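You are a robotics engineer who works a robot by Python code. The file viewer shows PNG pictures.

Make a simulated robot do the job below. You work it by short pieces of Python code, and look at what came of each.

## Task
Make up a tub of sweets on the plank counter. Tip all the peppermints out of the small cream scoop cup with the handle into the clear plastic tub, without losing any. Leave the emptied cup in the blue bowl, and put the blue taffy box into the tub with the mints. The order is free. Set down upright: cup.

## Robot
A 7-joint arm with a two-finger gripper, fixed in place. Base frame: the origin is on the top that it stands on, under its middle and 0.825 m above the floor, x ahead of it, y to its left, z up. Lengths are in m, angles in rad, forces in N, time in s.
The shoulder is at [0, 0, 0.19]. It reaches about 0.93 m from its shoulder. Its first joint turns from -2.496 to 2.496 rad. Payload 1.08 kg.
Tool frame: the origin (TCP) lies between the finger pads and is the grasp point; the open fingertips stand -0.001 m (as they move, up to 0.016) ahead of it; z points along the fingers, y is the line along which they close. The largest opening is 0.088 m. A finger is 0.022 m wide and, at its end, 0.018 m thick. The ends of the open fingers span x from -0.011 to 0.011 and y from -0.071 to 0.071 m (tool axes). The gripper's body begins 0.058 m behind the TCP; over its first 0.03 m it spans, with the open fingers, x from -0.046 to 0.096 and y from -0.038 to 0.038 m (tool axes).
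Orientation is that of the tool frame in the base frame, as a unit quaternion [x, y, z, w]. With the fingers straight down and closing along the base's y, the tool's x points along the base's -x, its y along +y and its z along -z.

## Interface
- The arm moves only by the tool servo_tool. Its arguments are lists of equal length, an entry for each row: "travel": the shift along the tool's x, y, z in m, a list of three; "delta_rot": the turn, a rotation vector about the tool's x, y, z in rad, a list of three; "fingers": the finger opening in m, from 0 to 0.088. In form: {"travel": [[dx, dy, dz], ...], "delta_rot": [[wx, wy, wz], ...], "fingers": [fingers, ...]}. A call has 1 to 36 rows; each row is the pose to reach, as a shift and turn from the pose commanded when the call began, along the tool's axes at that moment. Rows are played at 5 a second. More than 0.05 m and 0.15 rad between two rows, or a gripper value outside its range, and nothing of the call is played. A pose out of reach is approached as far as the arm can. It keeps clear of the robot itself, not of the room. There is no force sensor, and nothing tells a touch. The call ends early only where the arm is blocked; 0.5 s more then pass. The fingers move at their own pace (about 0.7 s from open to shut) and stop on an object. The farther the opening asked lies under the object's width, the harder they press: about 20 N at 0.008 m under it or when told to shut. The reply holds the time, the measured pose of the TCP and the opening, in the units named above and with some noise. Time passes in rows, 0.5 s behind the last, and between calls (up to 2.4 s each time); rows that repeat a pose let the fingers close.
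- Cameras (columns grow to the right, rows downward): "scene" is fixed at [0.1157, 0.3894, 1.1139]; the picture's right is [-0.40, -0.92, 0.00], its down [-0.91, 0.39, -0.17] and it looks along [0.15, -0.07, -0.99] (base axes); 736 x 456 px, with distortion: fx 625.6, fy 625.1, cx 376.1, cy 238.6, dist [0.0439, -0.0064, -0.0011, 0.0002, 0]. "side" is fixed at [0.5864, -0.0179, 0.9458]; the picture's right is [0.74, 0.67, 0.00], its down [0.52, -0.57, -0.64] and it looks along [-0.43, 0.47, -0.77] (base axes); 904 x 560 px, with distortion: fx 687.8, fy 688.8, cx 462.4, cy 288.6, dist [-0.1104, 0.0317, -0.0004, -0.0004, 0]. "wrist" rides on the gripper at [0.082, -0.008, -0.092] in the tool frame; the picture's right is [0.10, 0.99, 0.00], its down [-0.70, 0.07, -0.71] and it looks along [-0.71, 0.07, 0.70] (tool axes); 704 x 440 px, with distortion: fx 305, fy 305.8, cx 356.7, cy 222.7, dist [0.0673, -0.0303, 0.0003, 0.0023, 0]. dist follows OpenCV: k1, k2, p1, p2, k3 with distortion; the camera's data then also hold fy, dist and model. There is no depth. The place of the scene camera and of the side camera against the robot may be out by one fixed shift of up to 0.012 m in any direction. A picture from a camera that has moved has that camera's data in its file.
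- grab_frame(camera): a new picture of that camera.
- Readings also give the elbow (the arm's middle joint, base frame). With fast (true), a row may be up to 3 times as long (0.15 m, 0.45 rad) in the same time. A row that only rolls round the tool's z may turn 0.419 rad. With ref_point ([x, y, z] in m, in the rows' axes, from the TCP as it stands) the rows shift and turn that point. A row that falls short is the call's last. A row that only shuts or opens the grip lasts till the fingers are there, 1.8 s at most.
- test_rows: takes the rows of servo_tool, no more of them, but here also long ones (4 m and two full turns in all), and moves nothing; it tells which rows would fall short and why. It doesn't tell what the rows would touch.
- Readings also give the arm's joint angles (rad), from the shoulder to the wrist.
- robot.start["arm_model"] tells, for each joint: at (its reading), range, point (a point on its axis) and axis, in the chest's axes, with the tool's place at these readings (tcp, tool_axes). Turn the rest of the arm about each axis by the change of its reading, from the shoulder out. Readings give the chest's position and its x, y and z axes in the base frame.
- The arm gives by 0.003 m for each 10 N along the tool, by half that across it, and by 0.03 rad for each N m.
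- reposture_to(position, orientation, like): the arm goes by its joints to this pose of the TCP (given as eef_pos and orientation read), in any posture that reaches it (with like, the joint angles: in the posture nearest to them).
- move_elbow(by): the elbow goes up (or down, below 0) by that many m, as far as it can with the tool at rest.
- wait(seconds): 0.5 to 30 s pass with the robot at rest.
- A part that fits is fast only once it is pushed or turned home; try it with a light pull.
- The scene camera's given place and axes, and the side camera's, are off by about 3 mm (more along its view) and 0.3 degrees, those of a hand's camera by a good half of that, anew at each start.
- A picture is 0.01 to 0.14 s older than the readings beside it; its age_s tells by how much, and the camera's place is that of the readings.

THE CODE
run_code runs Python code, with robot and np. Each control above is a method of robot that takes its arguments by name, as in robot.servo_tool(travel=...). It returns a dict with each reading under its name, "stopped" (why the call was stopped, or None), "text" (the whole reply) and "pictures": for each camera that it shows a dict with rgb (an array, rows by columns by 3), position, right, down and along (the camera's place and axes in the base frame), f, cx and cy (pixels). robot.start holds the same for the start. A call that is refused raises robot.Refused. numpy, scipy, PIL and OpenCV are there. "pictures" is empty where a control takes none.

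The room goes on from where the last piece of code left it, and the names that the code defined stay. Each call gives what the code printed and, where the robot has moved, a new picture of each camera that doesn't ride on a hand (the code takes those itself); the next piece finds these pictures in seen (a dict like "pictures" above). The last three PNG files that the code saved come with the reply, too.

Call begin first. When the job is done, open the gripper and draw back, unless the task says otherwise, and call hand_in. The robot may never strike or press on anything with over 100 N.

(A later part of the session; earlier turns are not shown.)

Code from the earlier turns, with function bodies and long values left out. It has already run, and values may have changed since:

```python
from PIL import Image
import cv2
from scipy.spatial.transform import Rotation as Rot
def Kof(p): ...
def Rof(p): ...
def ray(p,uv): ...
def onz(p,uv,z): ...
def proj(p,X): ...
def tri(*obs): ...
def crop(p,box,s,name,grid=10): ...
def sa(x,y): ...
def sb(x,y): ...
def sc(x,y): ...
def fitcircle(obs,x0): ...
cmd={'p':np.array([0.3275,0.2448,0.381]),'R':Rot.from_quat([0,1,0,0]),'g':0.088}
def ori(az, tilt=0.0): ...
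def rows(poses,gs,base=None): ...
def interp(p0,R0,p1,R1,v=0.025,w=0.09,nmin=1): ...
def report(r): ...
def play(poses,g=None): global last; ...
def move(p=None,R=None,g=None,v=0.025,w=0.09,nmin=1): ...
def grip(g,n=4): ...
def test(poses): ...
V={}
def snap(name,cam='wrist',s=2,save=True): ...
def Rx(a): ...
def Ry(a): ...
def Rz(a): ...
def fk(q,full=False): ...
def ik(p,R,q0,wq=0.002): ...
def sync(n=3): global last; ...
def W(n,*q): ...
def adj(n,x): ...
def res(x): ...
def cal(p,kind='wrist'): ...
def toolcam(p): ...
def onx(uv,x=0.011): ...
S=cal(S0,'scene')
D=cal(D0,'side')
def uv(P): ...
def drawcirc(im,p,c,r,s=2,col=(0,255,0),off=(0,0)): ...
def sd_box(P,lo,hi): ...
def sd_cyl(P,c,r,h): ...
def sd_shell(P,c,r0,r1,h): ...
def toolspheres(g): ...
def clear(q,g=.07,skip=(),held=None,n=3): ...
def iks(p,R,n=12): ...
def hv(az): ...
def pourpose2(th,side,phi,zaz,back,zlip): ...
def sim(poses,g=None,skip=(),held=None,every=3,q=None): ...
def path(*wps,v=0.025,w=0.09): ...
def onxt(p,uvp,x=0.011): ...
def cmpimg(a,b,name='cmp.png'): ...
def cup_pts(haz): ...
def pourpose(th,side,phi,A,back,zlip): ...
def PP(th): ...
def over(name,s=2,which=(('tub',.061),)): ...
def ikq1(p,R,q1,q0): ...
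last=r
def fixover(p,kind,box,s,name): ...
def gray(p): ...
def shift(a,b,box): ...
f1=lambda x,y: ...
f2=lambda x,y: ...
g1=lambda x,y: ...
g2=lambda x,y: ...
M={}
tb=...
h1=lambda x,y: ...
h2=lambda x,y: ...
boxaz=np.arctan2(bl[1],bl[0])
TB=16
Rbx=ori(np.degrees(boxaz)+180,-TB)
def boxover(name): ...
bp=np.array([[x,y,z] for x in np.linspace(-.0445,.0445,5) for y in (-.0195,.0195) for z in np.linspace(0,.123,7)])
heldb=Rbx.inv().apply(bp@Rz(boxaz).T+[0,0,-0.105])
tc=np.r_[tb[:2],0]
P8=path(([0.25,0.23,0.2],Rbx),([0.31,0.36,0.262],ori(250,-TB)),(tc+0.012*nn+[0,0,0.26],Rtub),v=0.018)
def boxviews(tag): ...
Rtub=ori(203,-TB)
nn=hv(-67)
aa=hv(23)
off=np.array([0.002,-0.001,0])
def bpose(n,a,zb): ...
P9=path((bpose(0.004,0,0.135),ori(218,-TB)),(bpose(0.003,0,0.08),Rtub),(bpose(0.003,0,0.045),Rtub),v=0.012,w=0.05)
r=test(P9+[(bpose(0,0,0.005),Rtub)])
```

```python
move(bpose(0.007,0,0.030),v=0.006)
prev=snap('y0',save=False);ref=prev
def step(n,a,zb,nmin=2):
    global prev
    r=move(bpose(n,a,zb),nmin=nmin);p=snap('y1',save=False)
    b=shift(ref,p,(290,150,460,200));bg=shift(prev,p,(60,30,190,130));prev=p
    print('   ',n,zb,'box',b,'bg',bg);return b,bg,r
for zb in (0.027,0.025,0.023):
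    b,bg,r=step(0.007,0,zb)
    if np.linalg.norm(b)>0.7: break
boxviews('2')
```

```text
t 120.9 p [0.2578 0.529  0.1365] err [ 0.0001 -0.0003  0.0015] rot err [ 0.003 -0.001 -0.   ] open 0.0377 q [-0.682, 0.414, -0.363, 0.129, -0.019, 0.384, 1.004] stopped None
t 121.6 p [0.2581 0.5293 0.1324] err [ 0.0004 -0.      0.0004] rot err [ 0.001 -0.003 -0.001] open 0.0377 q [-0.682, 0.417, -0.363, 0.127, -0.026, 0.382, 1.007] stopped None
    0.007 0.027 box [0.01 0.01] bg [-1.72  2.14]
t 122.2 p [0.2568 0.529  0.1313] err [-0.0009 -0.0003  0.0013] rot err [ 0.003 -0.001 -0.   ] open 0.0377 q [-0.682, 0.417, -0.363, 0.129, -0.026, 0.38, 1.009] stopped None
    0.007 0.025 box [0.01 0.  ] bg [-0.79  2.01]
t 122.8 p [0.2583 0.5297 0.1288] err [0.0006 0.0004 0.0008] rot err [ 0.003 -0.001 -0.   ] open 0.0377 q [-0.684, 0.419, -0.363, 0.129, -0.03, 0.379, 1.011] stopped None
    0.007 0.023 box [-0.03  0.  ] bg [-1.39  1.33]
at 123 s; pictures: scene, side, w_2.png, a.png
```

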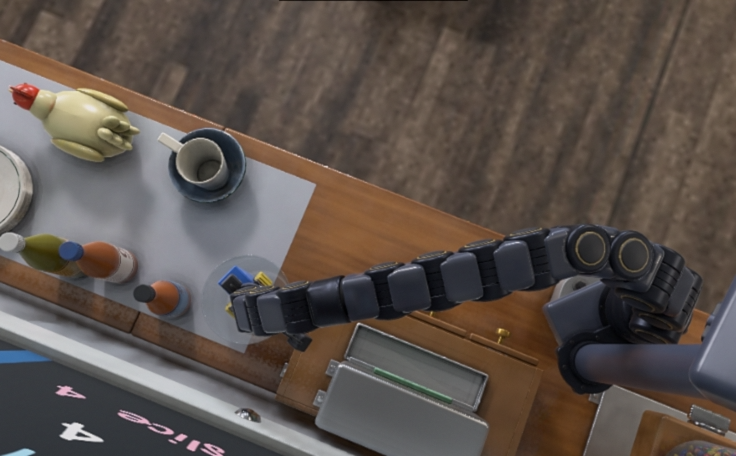

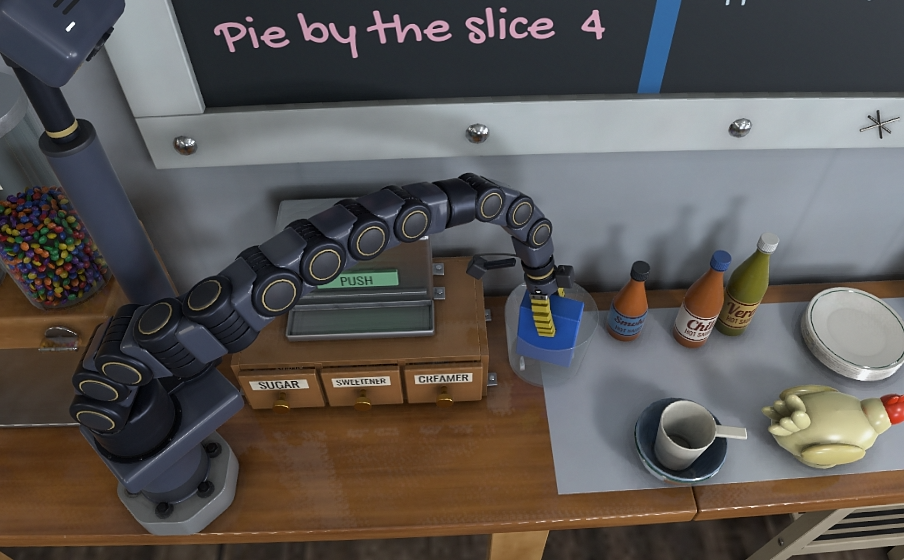

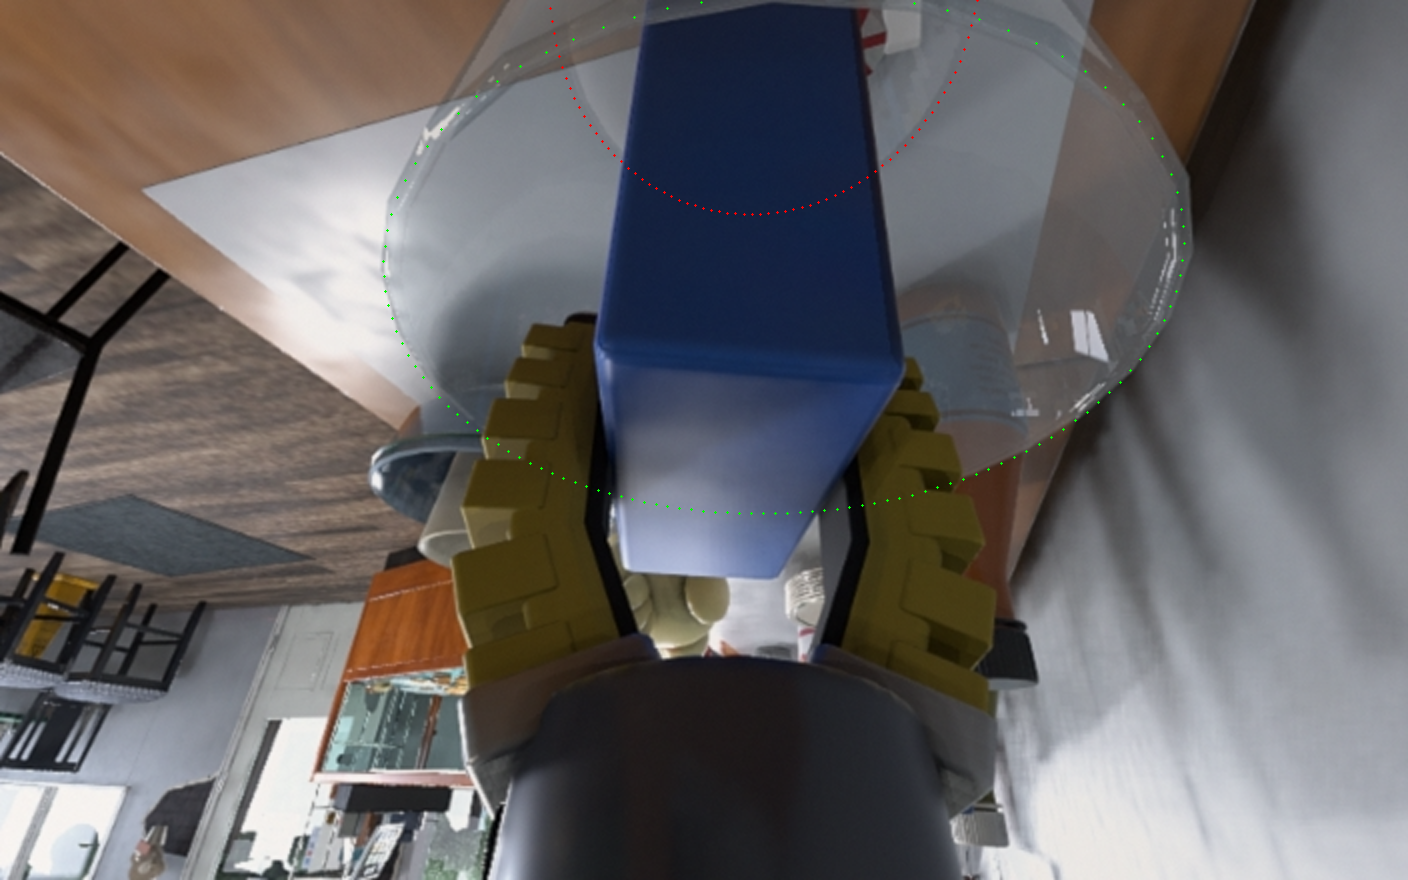

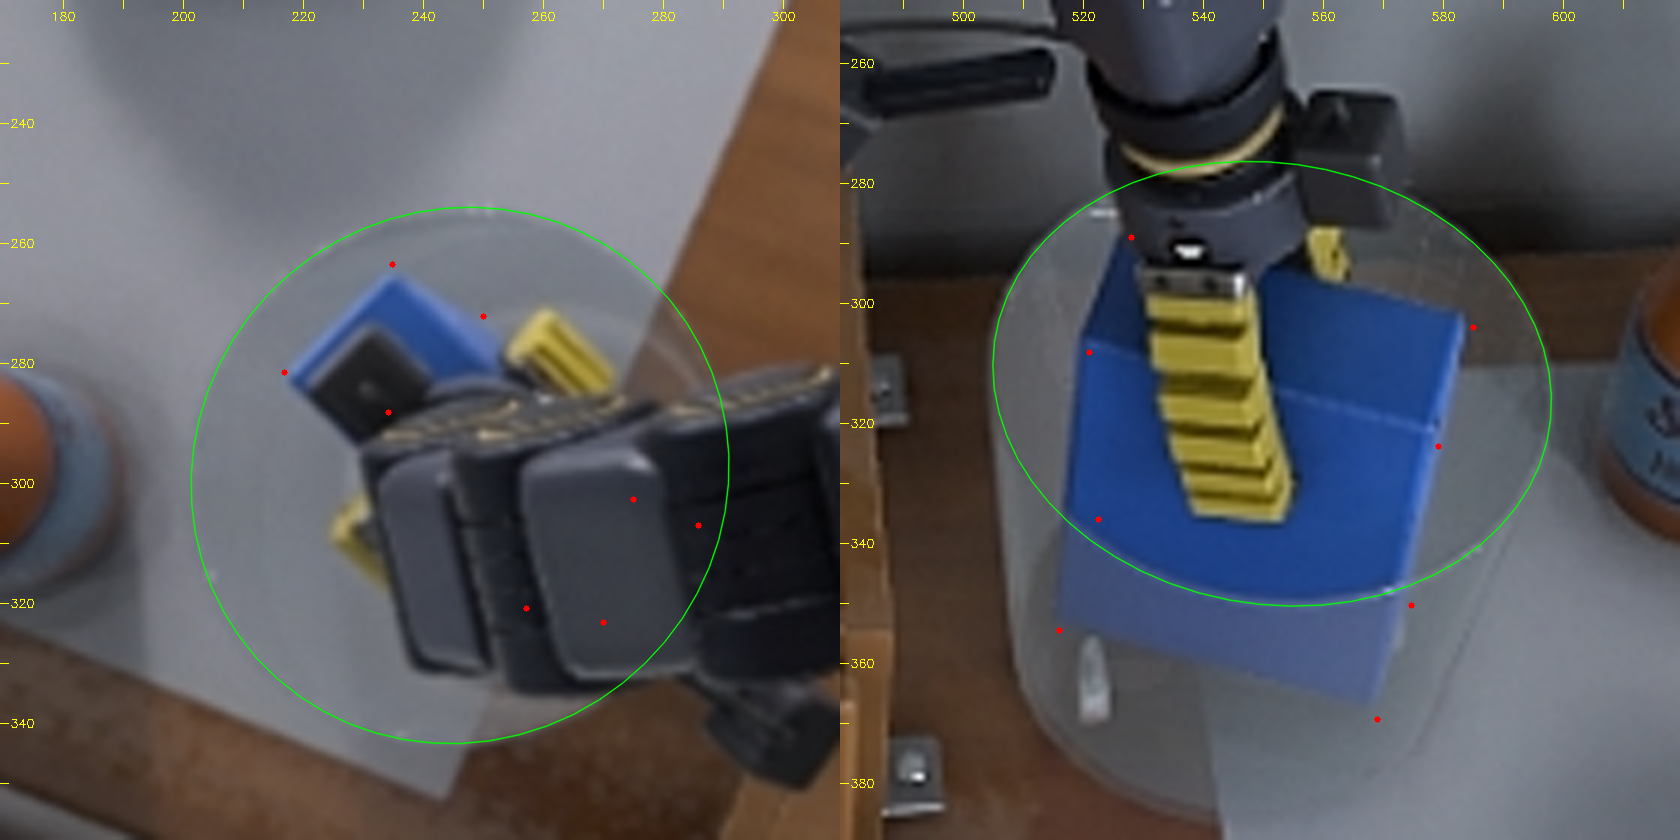

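```python
step(0.007,0,0.0215)
step(0.002,0,0.0208,3)
step(-0.004,0,0.020,3)
step(-0.009,0,0.019,3)
boxviews('3')
```

```text
t 123.4 p [0.2581 0.5298 0.1285] err [0.0004 0.0005 0.002 ] rot err [ 0.003 -0.001 -0.   ] open 0.0377 q [-0.684, 0.419, -0.363, 0.129, -0.03, 0.379, 1.011] stopped None
    0.007 0.0215 box [-0.01  0.  ] bg [-0.64  0.3 ]
t 124.4 p [0.2576 0.5326 0.1287] err [ 0.0019 -0.0013  0.0029] rot err [-0.002 -0.006 -0.001] open 0.0377 q [-0.691, 0.426, -0.361, 0.12, -0.052, 0.387, 1.023] stopped None
    0.002 0.0208 box [-0.07  0.07] bg [-1.21 -1.  ]
t 125.3 p [0.2551 0.5383 0.1299] err [ 0.0017 -0.0012  0.0049] rot err [-0.001 -0.004  0.001] open 0.0377 q [-0.702, 0.436, -0.356, 0.105, -0.077, 0.4, 1.03] stopped None
    -0.004 0.02 box [-0.16  0.1 ] bg [-11.07  -2.15]
t 126.2 p [0.2539 0.5437 0.1289] err [ 0.0025 -0.0004  0.0049] rot err [-0.004 -0.006 -0.002] open 0.0377 q [-0.71, 0.447, -0.351, 0.093, -0.098, 0.41, 1.035] stopped None
    -0.009 0.019 box [-0.18  0.08] bg [-8.52 -1.59]
at 126 s; pictures: scene, side, w_3.png, a.png
```

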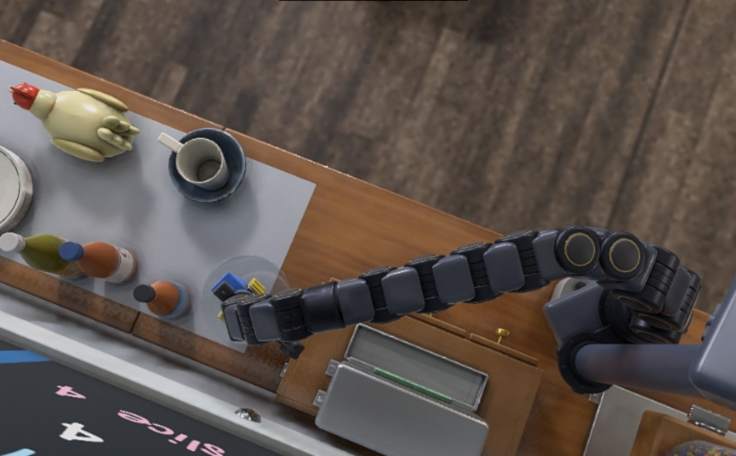

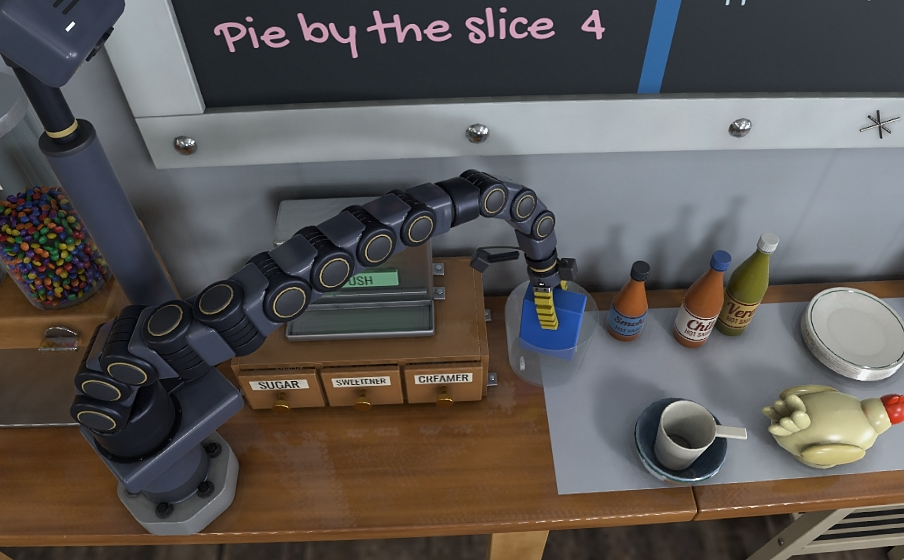

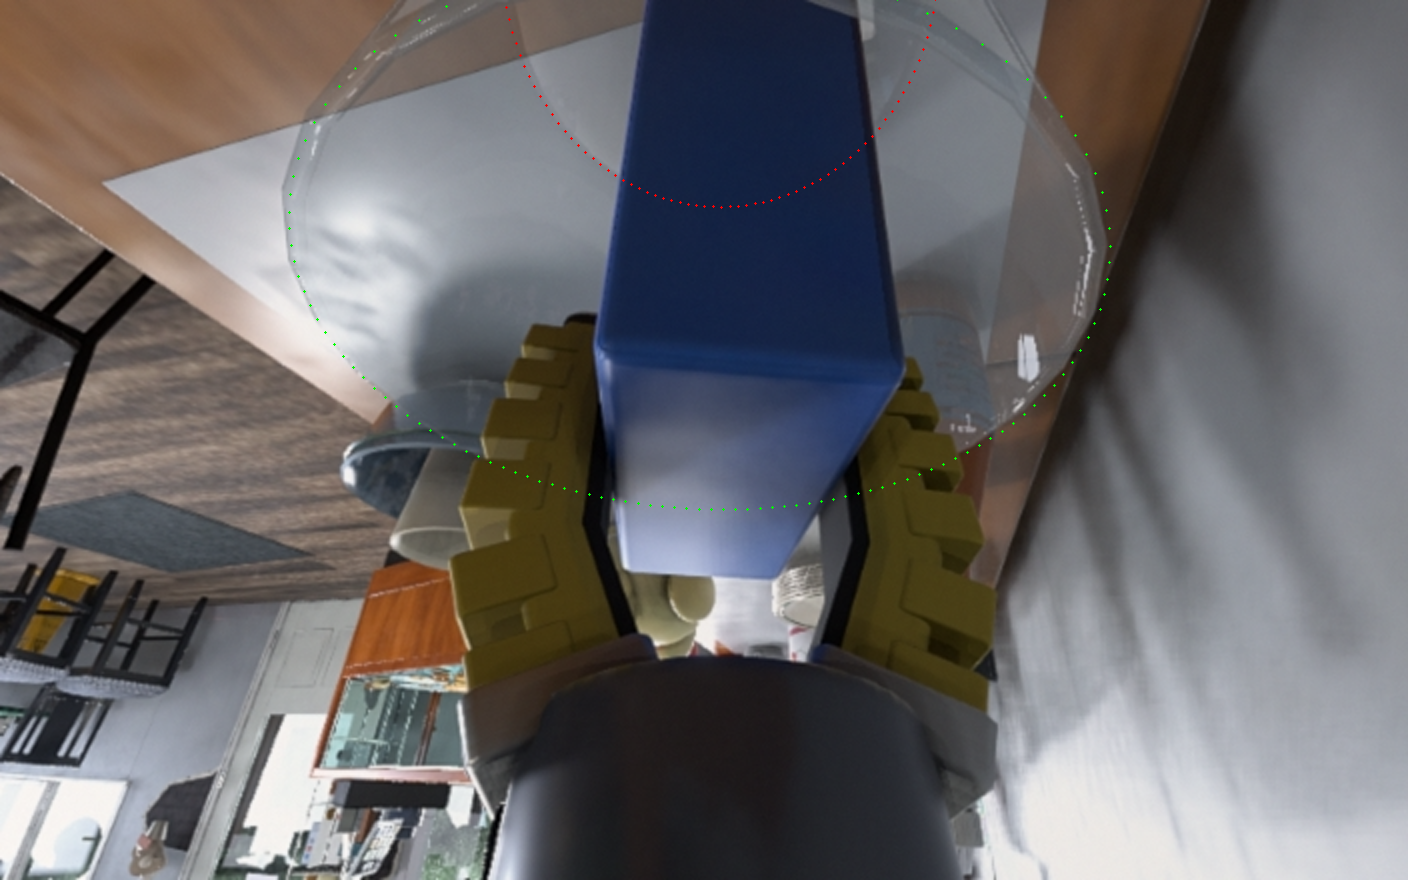

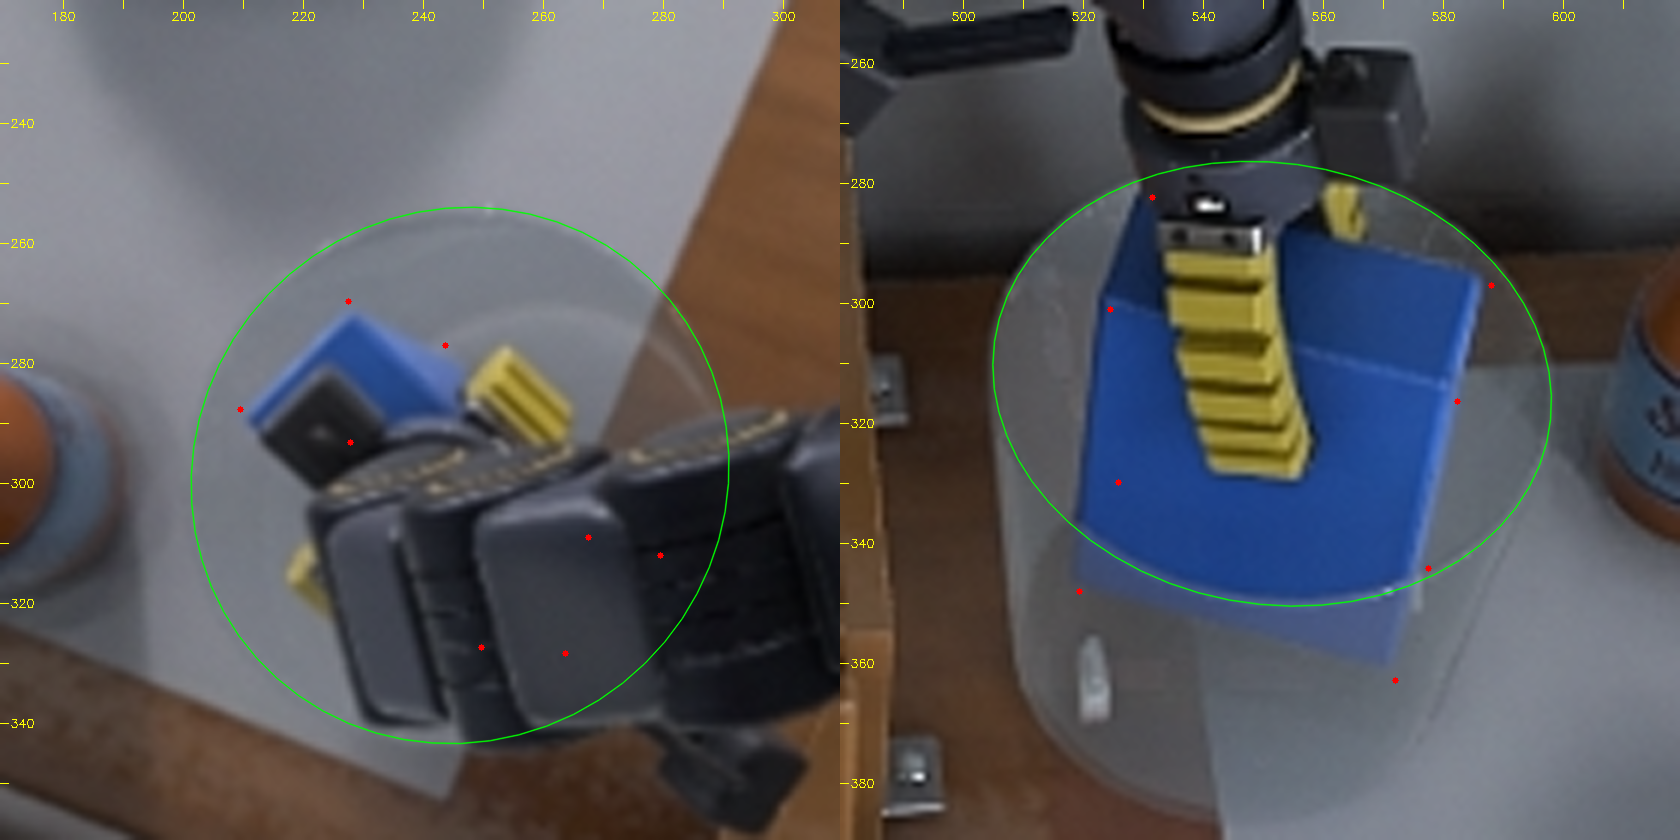

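```python
move(bpose(-0.011,0,0.024),nmin=3)
move(bpose(-0.009,0,0.035),nmin=3)
move(bpose(-0.009,0,0.095),v=0.015)
boxviews('4')
```

```text
t 127.2 p [0.2502 0.546  0.1299] err [-0.0004  0.0001  0.0009] rot err [0.002 0.001 0.004] open 0.037 q [-0.714, 0.449, -0.351, 0.087, -0.096, 0.415, 1.033] stopped None
t 128.0 p [0.25   0.5445 0.1396] err [-0.0014  0.0004 -0.0004] rot err [-0.001 -0.002 -0.001] open 0.037 q [-0.709, 0.44, -0.353, 0.089, -0.075, 0.419, 1.025] stopped None
t 129.6 p [0.2508 0.5432 0.1994] err [-0.0006 -0.0009 -0.0006] rot err [-0.001 -0.002 -0.001] open 0.037 q [-0.703, 0.412, -0.346, 0.065, -0.019, 0.471, 0.983] stopped None
at 130 s; pictures: scene, side, w_4.png, a.png
```

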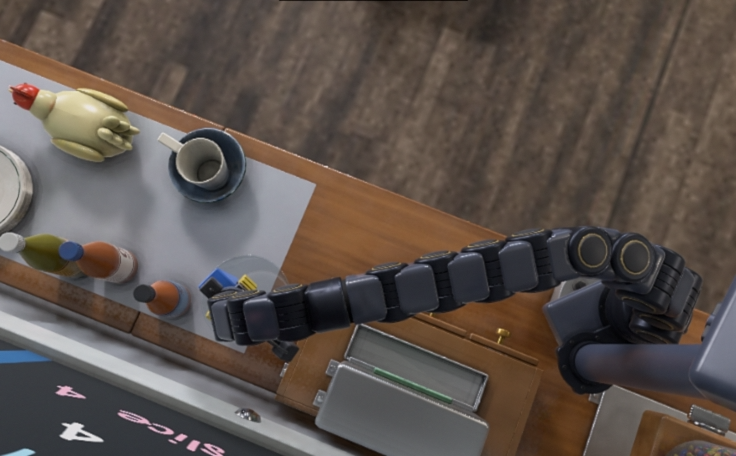

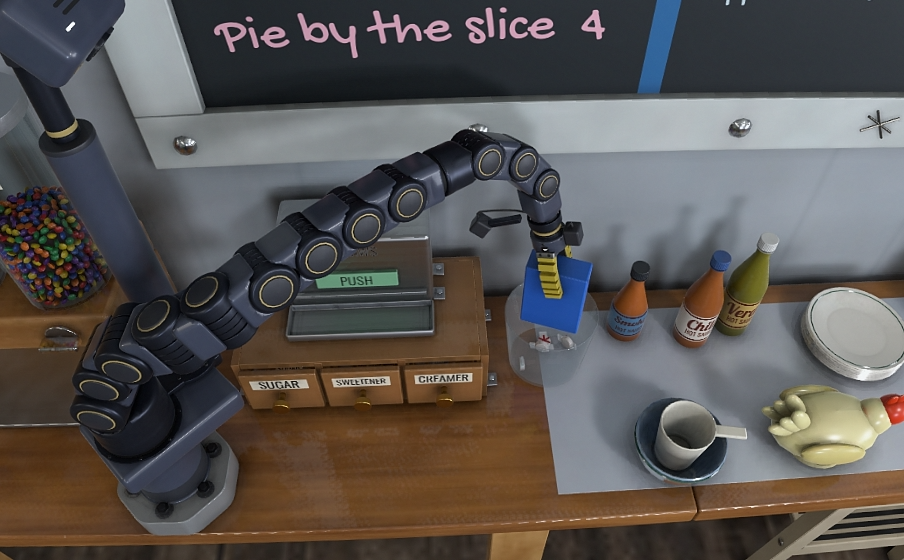

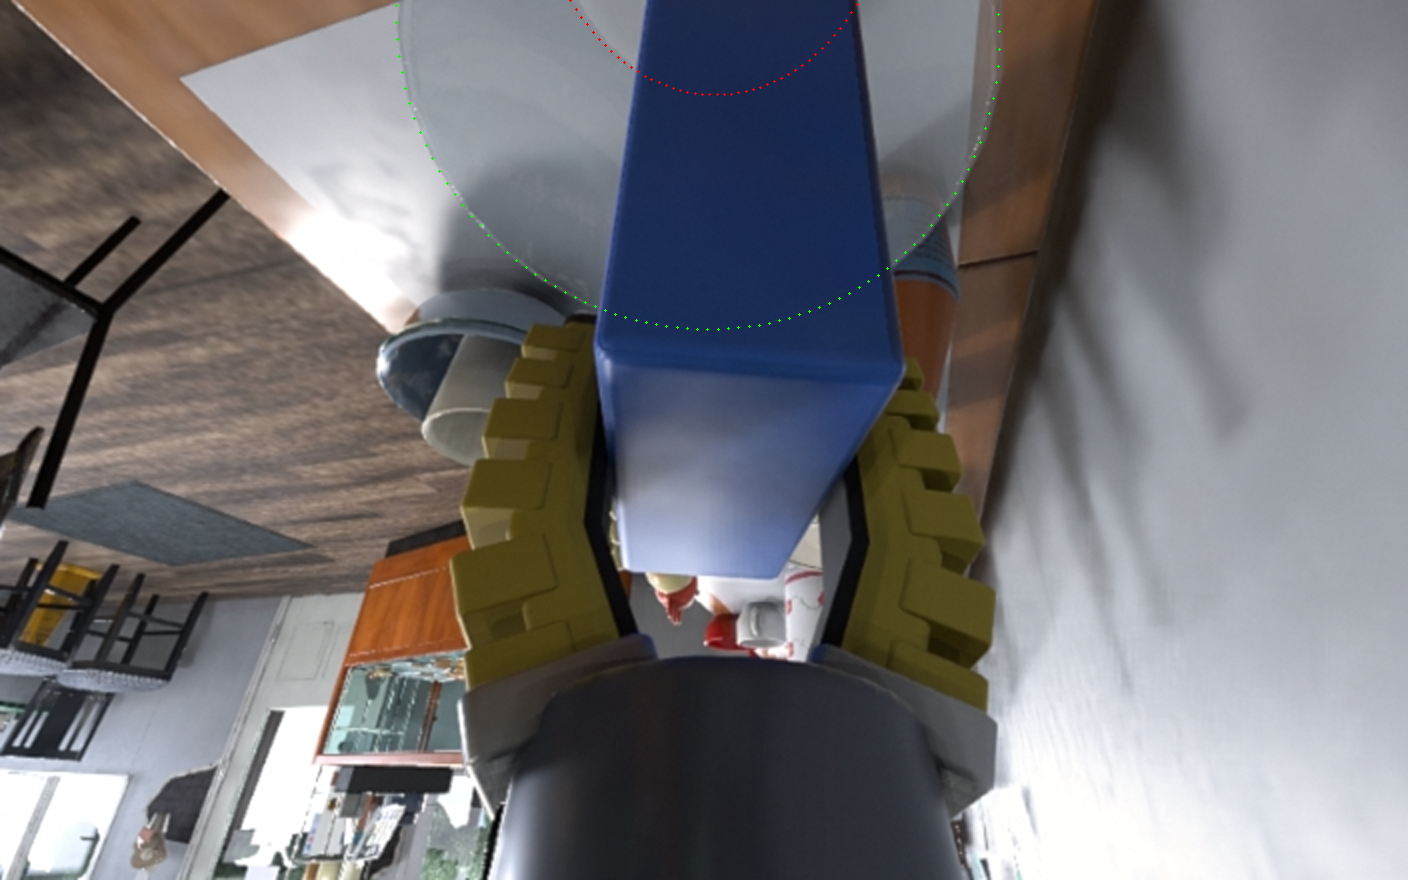

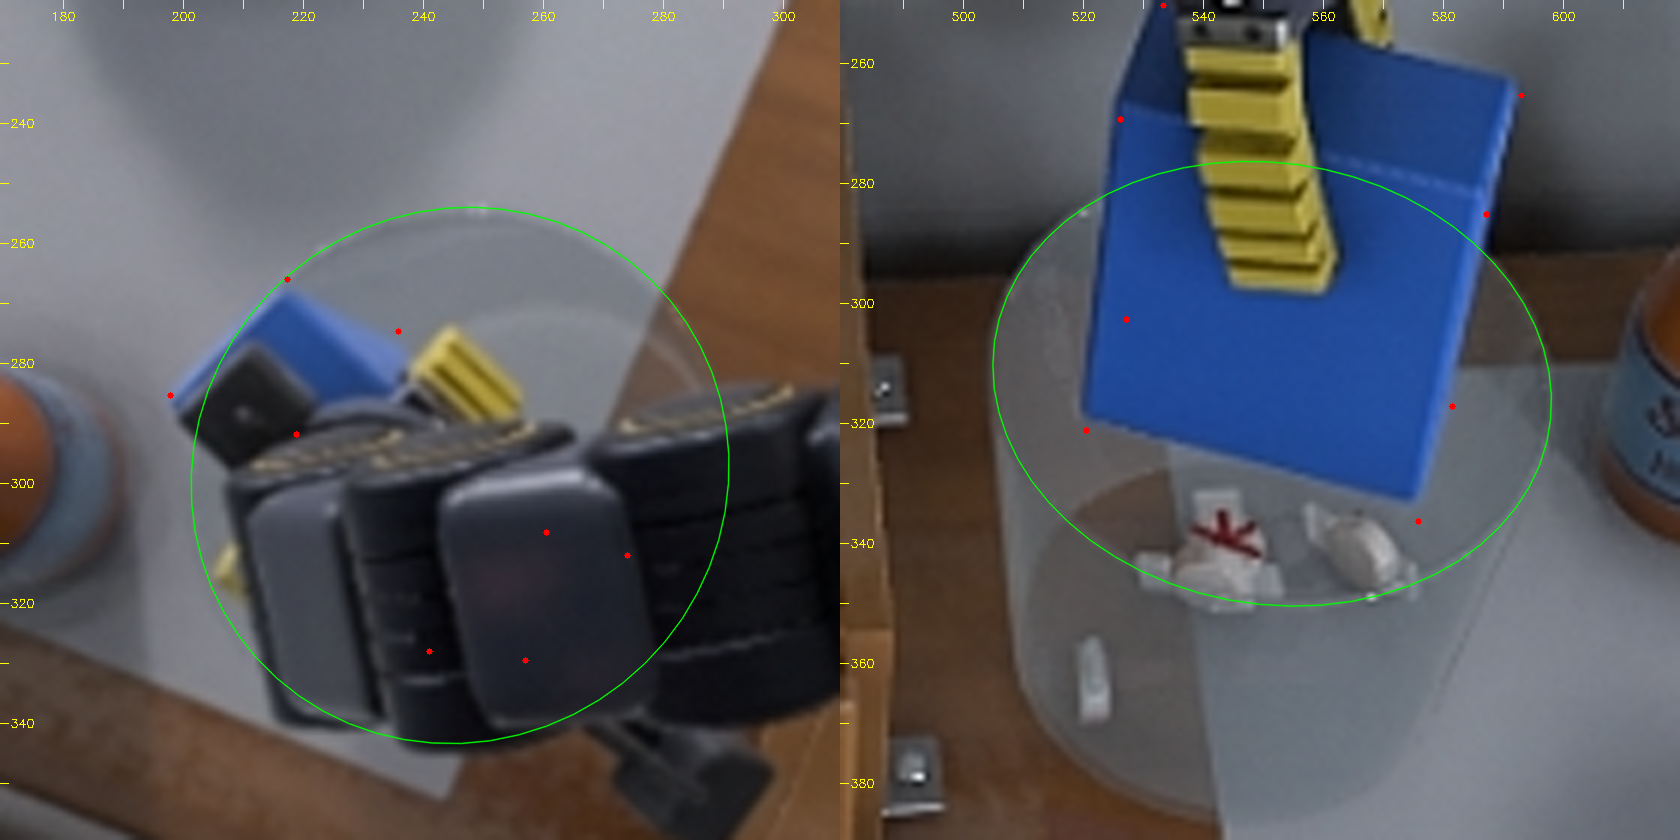

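```python
k2=lambda x,y:(480+(x-840)/6-.5,250+y/6-.5)
for n,(q,z) in {'M3':((1218,578),.014),'M3 left wing':((1140,568),.012),'M3 right wing':((1282,582),.016),'M2':((1222,543),.011),'M2 wing':((1232,608),.007),'M1':((1360,548),.014),'M1 wing':((1415,582),.016),'M1 wing b':((1308,518),.011),'M4 top':((1092,640),.032),'M4 foot':((1095,718),.003)}.items():
    P=onz(D,k2(*q),z)-tc;print(n,'a %.4f n %.4f'%(P@aa,P@nn))
for n in M: P=M[n]-tc;print('before',n,'a %.4f n %.4f'%(P@aa,P@nn))
crop(V['d_4'],(505,320,590,390),12,'a.png')
```

```text
M3 a -0.0067 n -0.0096
M3 left wing a -0.0283 n -0.0072
M3 right wing a 0.0107 n -0.0127
M2 a -0.0090 n -0.0236
M2 wing a -0.0010 n -0.0060
M1 a 0.0283 n -0.0324
M1 wing a 0.0456 n -0.0247
M1 wing b a 0.0118 n -0.0398
M4 top a -0.0319 n 0.0336
M4 foot a -0.0275 n 0.0386
before M1 a 0.0291 n -0.0151
before M1a a 0.0463 n -0.0055
before M1b a 0.0115 n -0.0256
before M2 a -0.0074 n -0.0239
before M3 a -0.0076 n 0.0062
before M3a a 0.0117 n 0.0058
before M3b a -0.0280 n 0.0074
before M4 a -0.0300 n 0.0356
at 130 s; pictures: a.png
```

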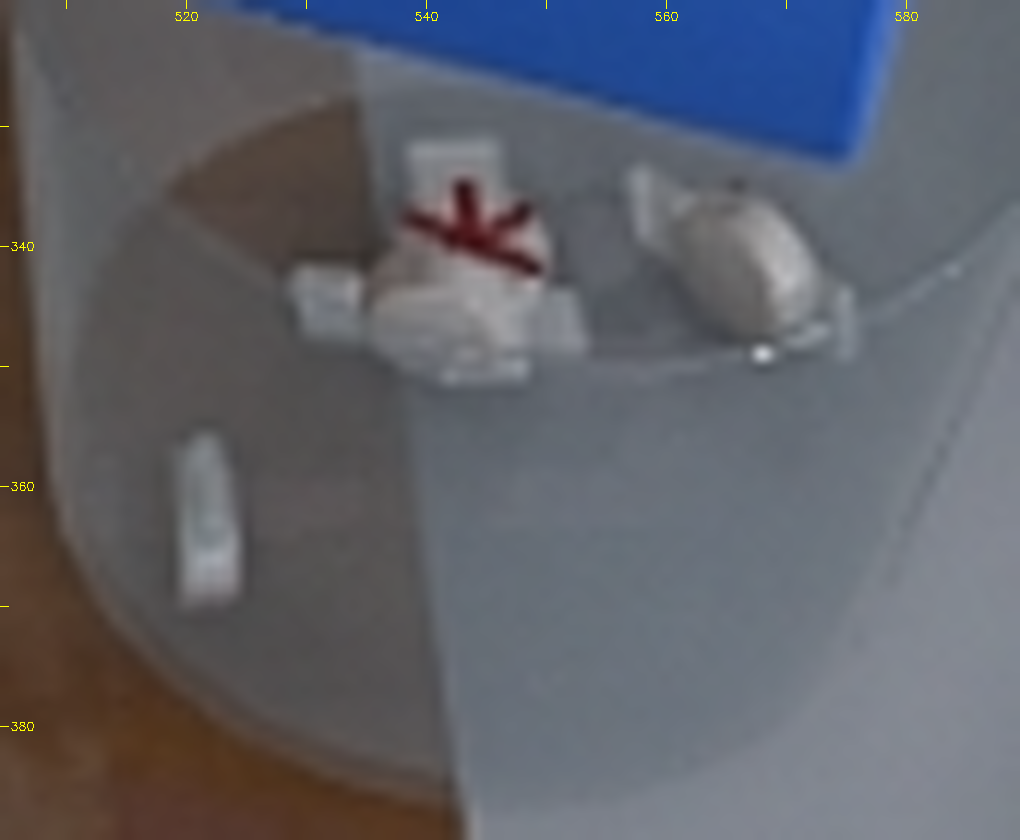

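```python
move(bpose(0.007,0,0.03),v=0.015)
prev=snap('y0',save=False);ref=prev
def touch(n,zs,tol=0.0022):
    for zb in zs:
        b,bg,r=step(n,0,zb)
        if r['eef_pos'][2]-cmd['p'][2]>tol: return zb,True
    return zb,False
zb,hit=touch(0.007,np.arange(0.023,0.006,-0.002));print(zb,hit)
boxviews('5')
```

```text
t 131.2 p [0.2587 0.5297 0.1385] err [0.001  0.0004 0.0035] rot err [ 0.001 -0.001 -0.001] open 0.037 q [-0.677, 0.414, -0.367, 0.126, -0.017, 0.386, 1.005] stopped None
t 132.0 p [0.2583 0.5296 0.1294] err [0.0006 0.0003 0.0014] rot err [ 0.003 -0.001 -0.   ] open 0.037 q [-0.679, 0.421, -0.367, 0.127, -0.031, 0.38, 1.011] stopped None
    0.007 0.023 box [ 0.08 -0.01] bg [-4.38  5.22]
t 132.5 p [0.259  0.5302 0.1292] err [0.0013 0.0009 0.0032] rot err [0.002 0.001 0.002] open 0.0374 q [-0.679, 0.421, -0.365, 0.126, -0.033, 0.382, 1.011] stopped None
    0.007 0.020999999999999998 box [ 0.09 -0.01] bg [-0.77  0.67]
0.020999999999999998 True
at 133 s; pictures: scene, side, w_5.png, a.png
```

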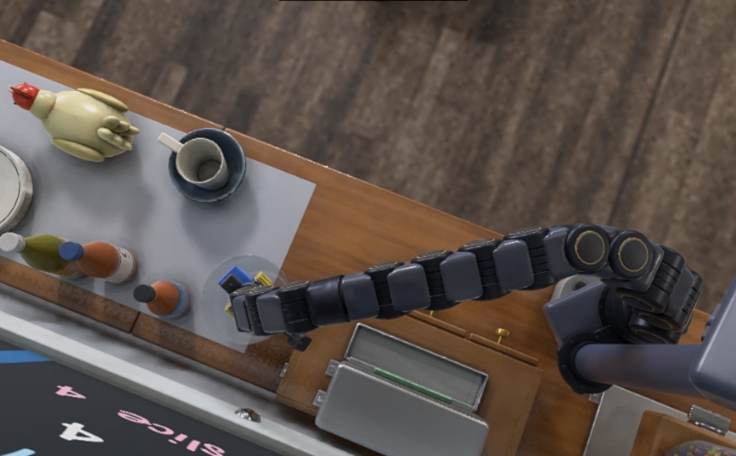

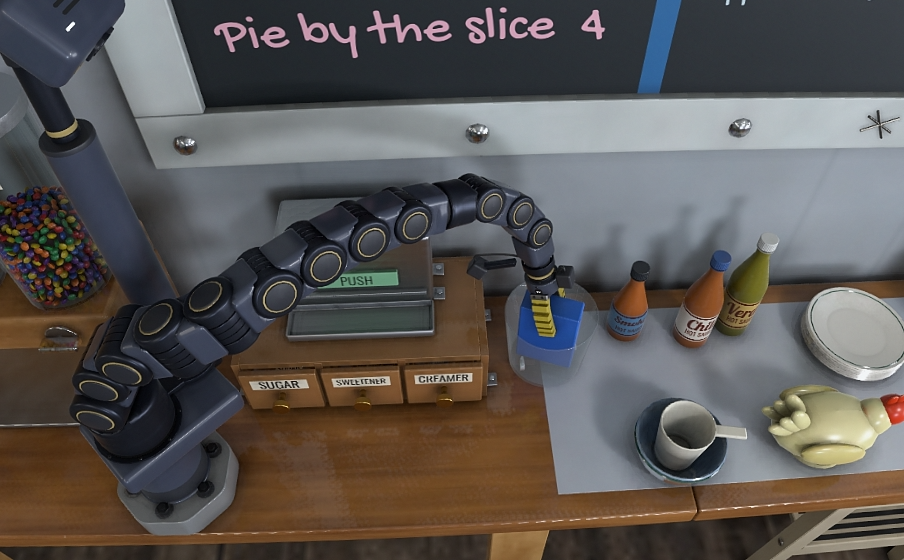

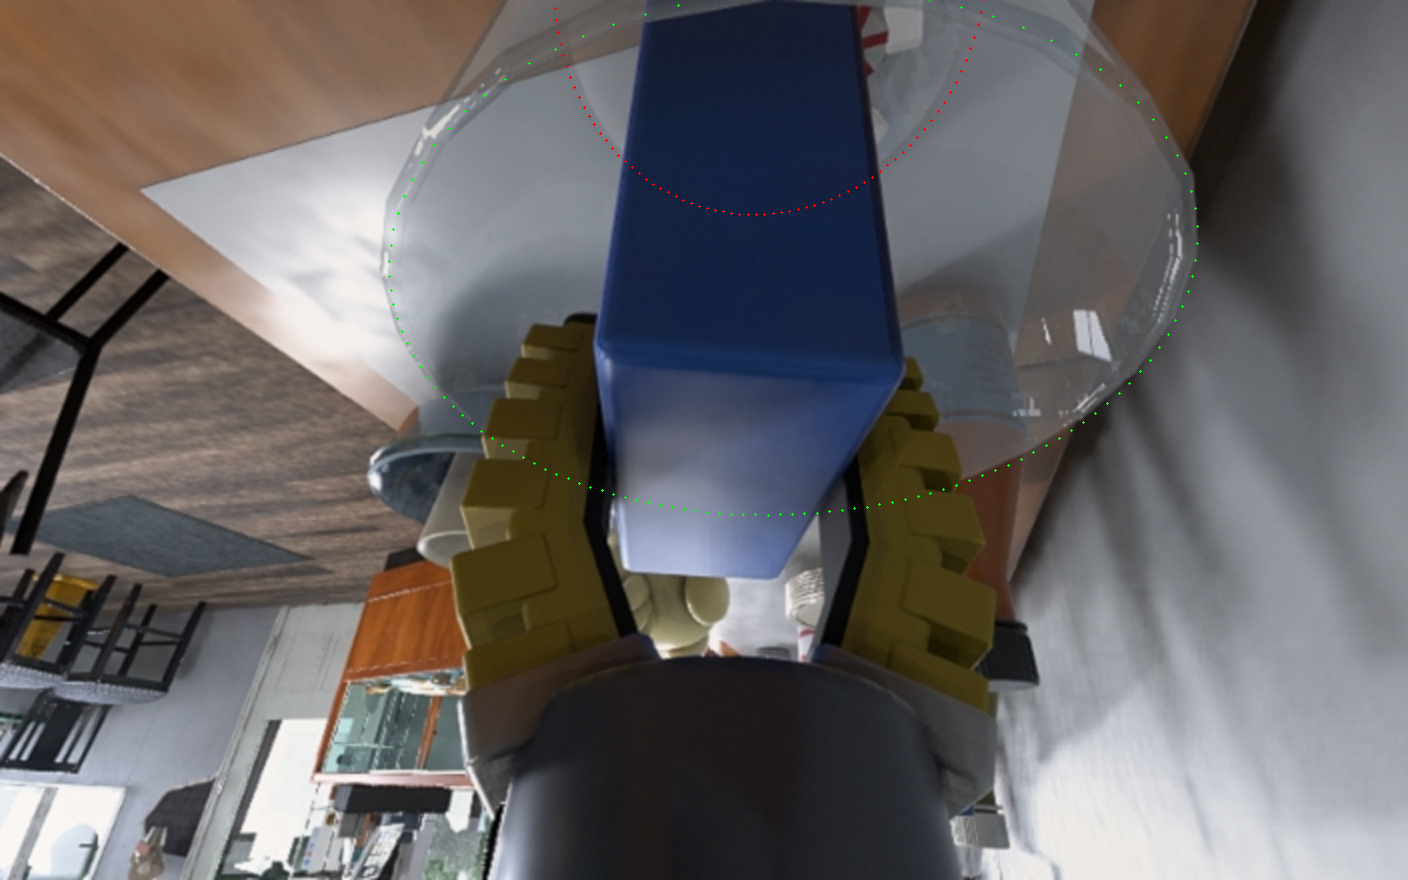

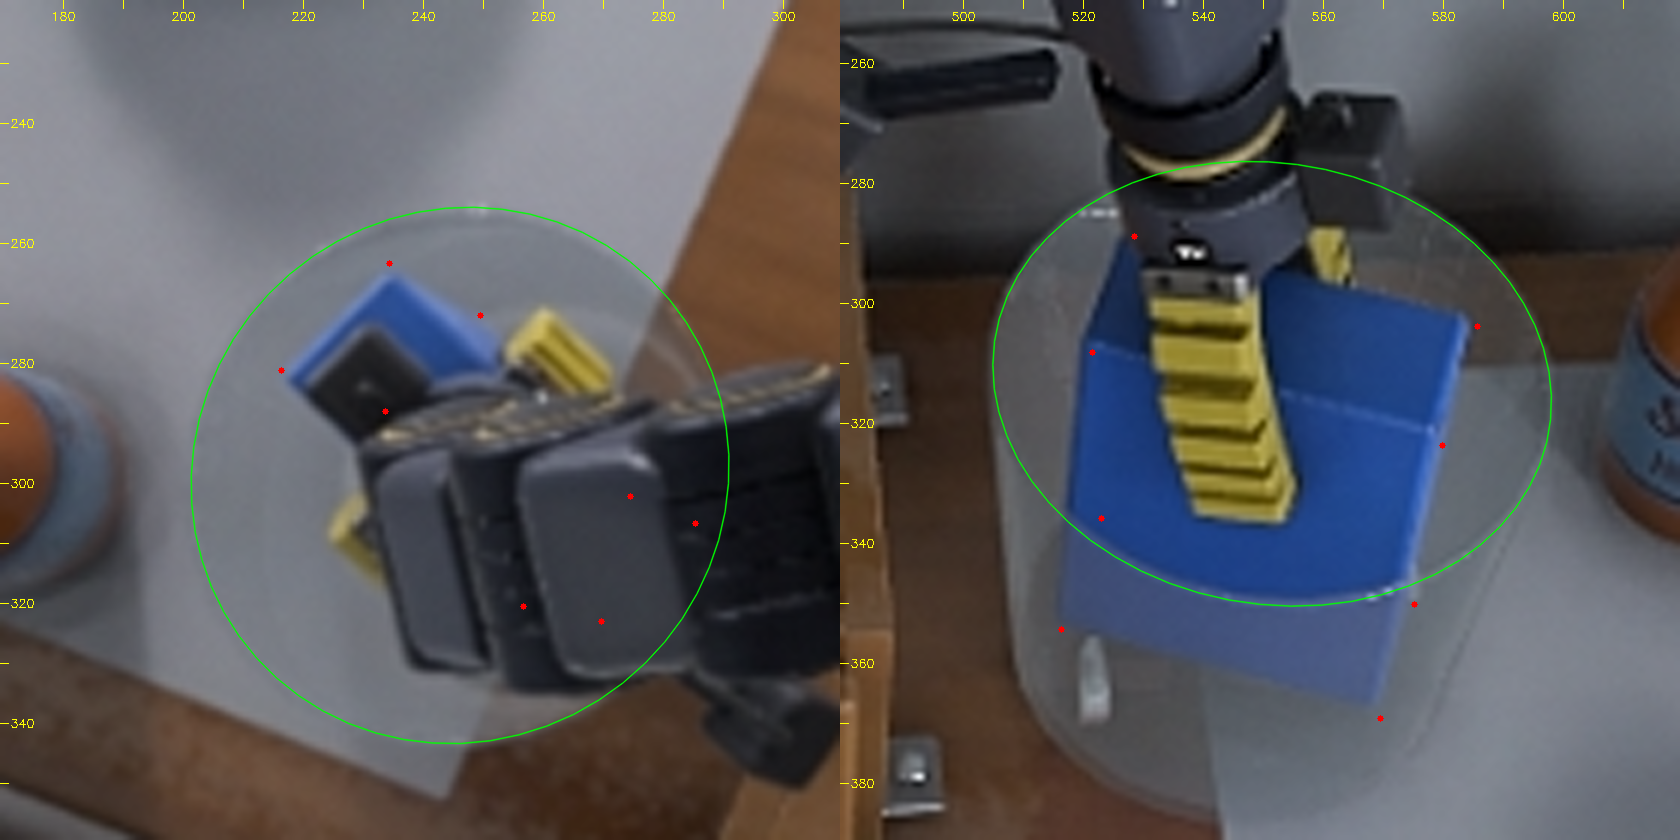

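```python
step(0.002,0,0.0215,3)
step(-0.004,0,0.0212,3)
step(-0.010,0,0.0208,3)
move(bpose(-0.011,0,0.028),nmin=3)
move(bpose(-0.009,0,0.095),v=0.015)
boxviews('6')
crop(V['d_6'],(505,320,590,390),12,'b.png')
```

```text
t 133.4 p [0.2565 0.5332 0.1283] err [ 0.0008 -0.0007  0.0018] rot err [-0.003 -0.002  0.001] open 0.0374 q [-0.686, 0.429, -0.361, 0.113, -0.054, 0.393, 1.018] stopped None
    0.002 0.0215 box [-0.01  0.05] bg [-3.04 -0.51]
t 134.4 p [0.2536 0.5401 0.128 ] err [0.0002 0.0006 0.0018] rot err [-0.001 -0.002  0.001] open 0.0374 q [-0.696, 0.438, -0.358, 0.103, -0.073, 0.401, 1.028] stopped None
    -0.004 0.0212 box [-0.    0.08] bg [-12.23  -0.9 ]
t 135.2 p [0.2521 0.5444 0.1286] err [ 0.0011 -0.0006  0.0028] rot err [-0.003 -0.002  0.001] open 0.0374 q [-0.709, 0.449, -0.353, 0.089, -0.098, 0.414, 1.033] stopped None
    -0.01 0.0208 box [-0.05  0.09] bg [-6.96 -1.38]
t 136.2 p [0.2516 0.5459 0.1327] err [ 0.001  -0.     -0.0003] rot err [ 0.     0.001 -0.001] open 0.0371 q [-0.709, 0.447, -0.353, 0.086, -0.093, 0.417, 1.033] stopped None
t 137.8 p [0.2503 0.5457 0.2005] err [-0.0011  0.0016  0.0005] rot err [ 0.     0.001 -0.001] open 0.0371 q [-0.702, 0.417, -0.346, 0.058, -0.03, 0.478, 0.983] stopped None
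at 138 s; pictures: scene, side, w_6.png, a.png, b.png
```

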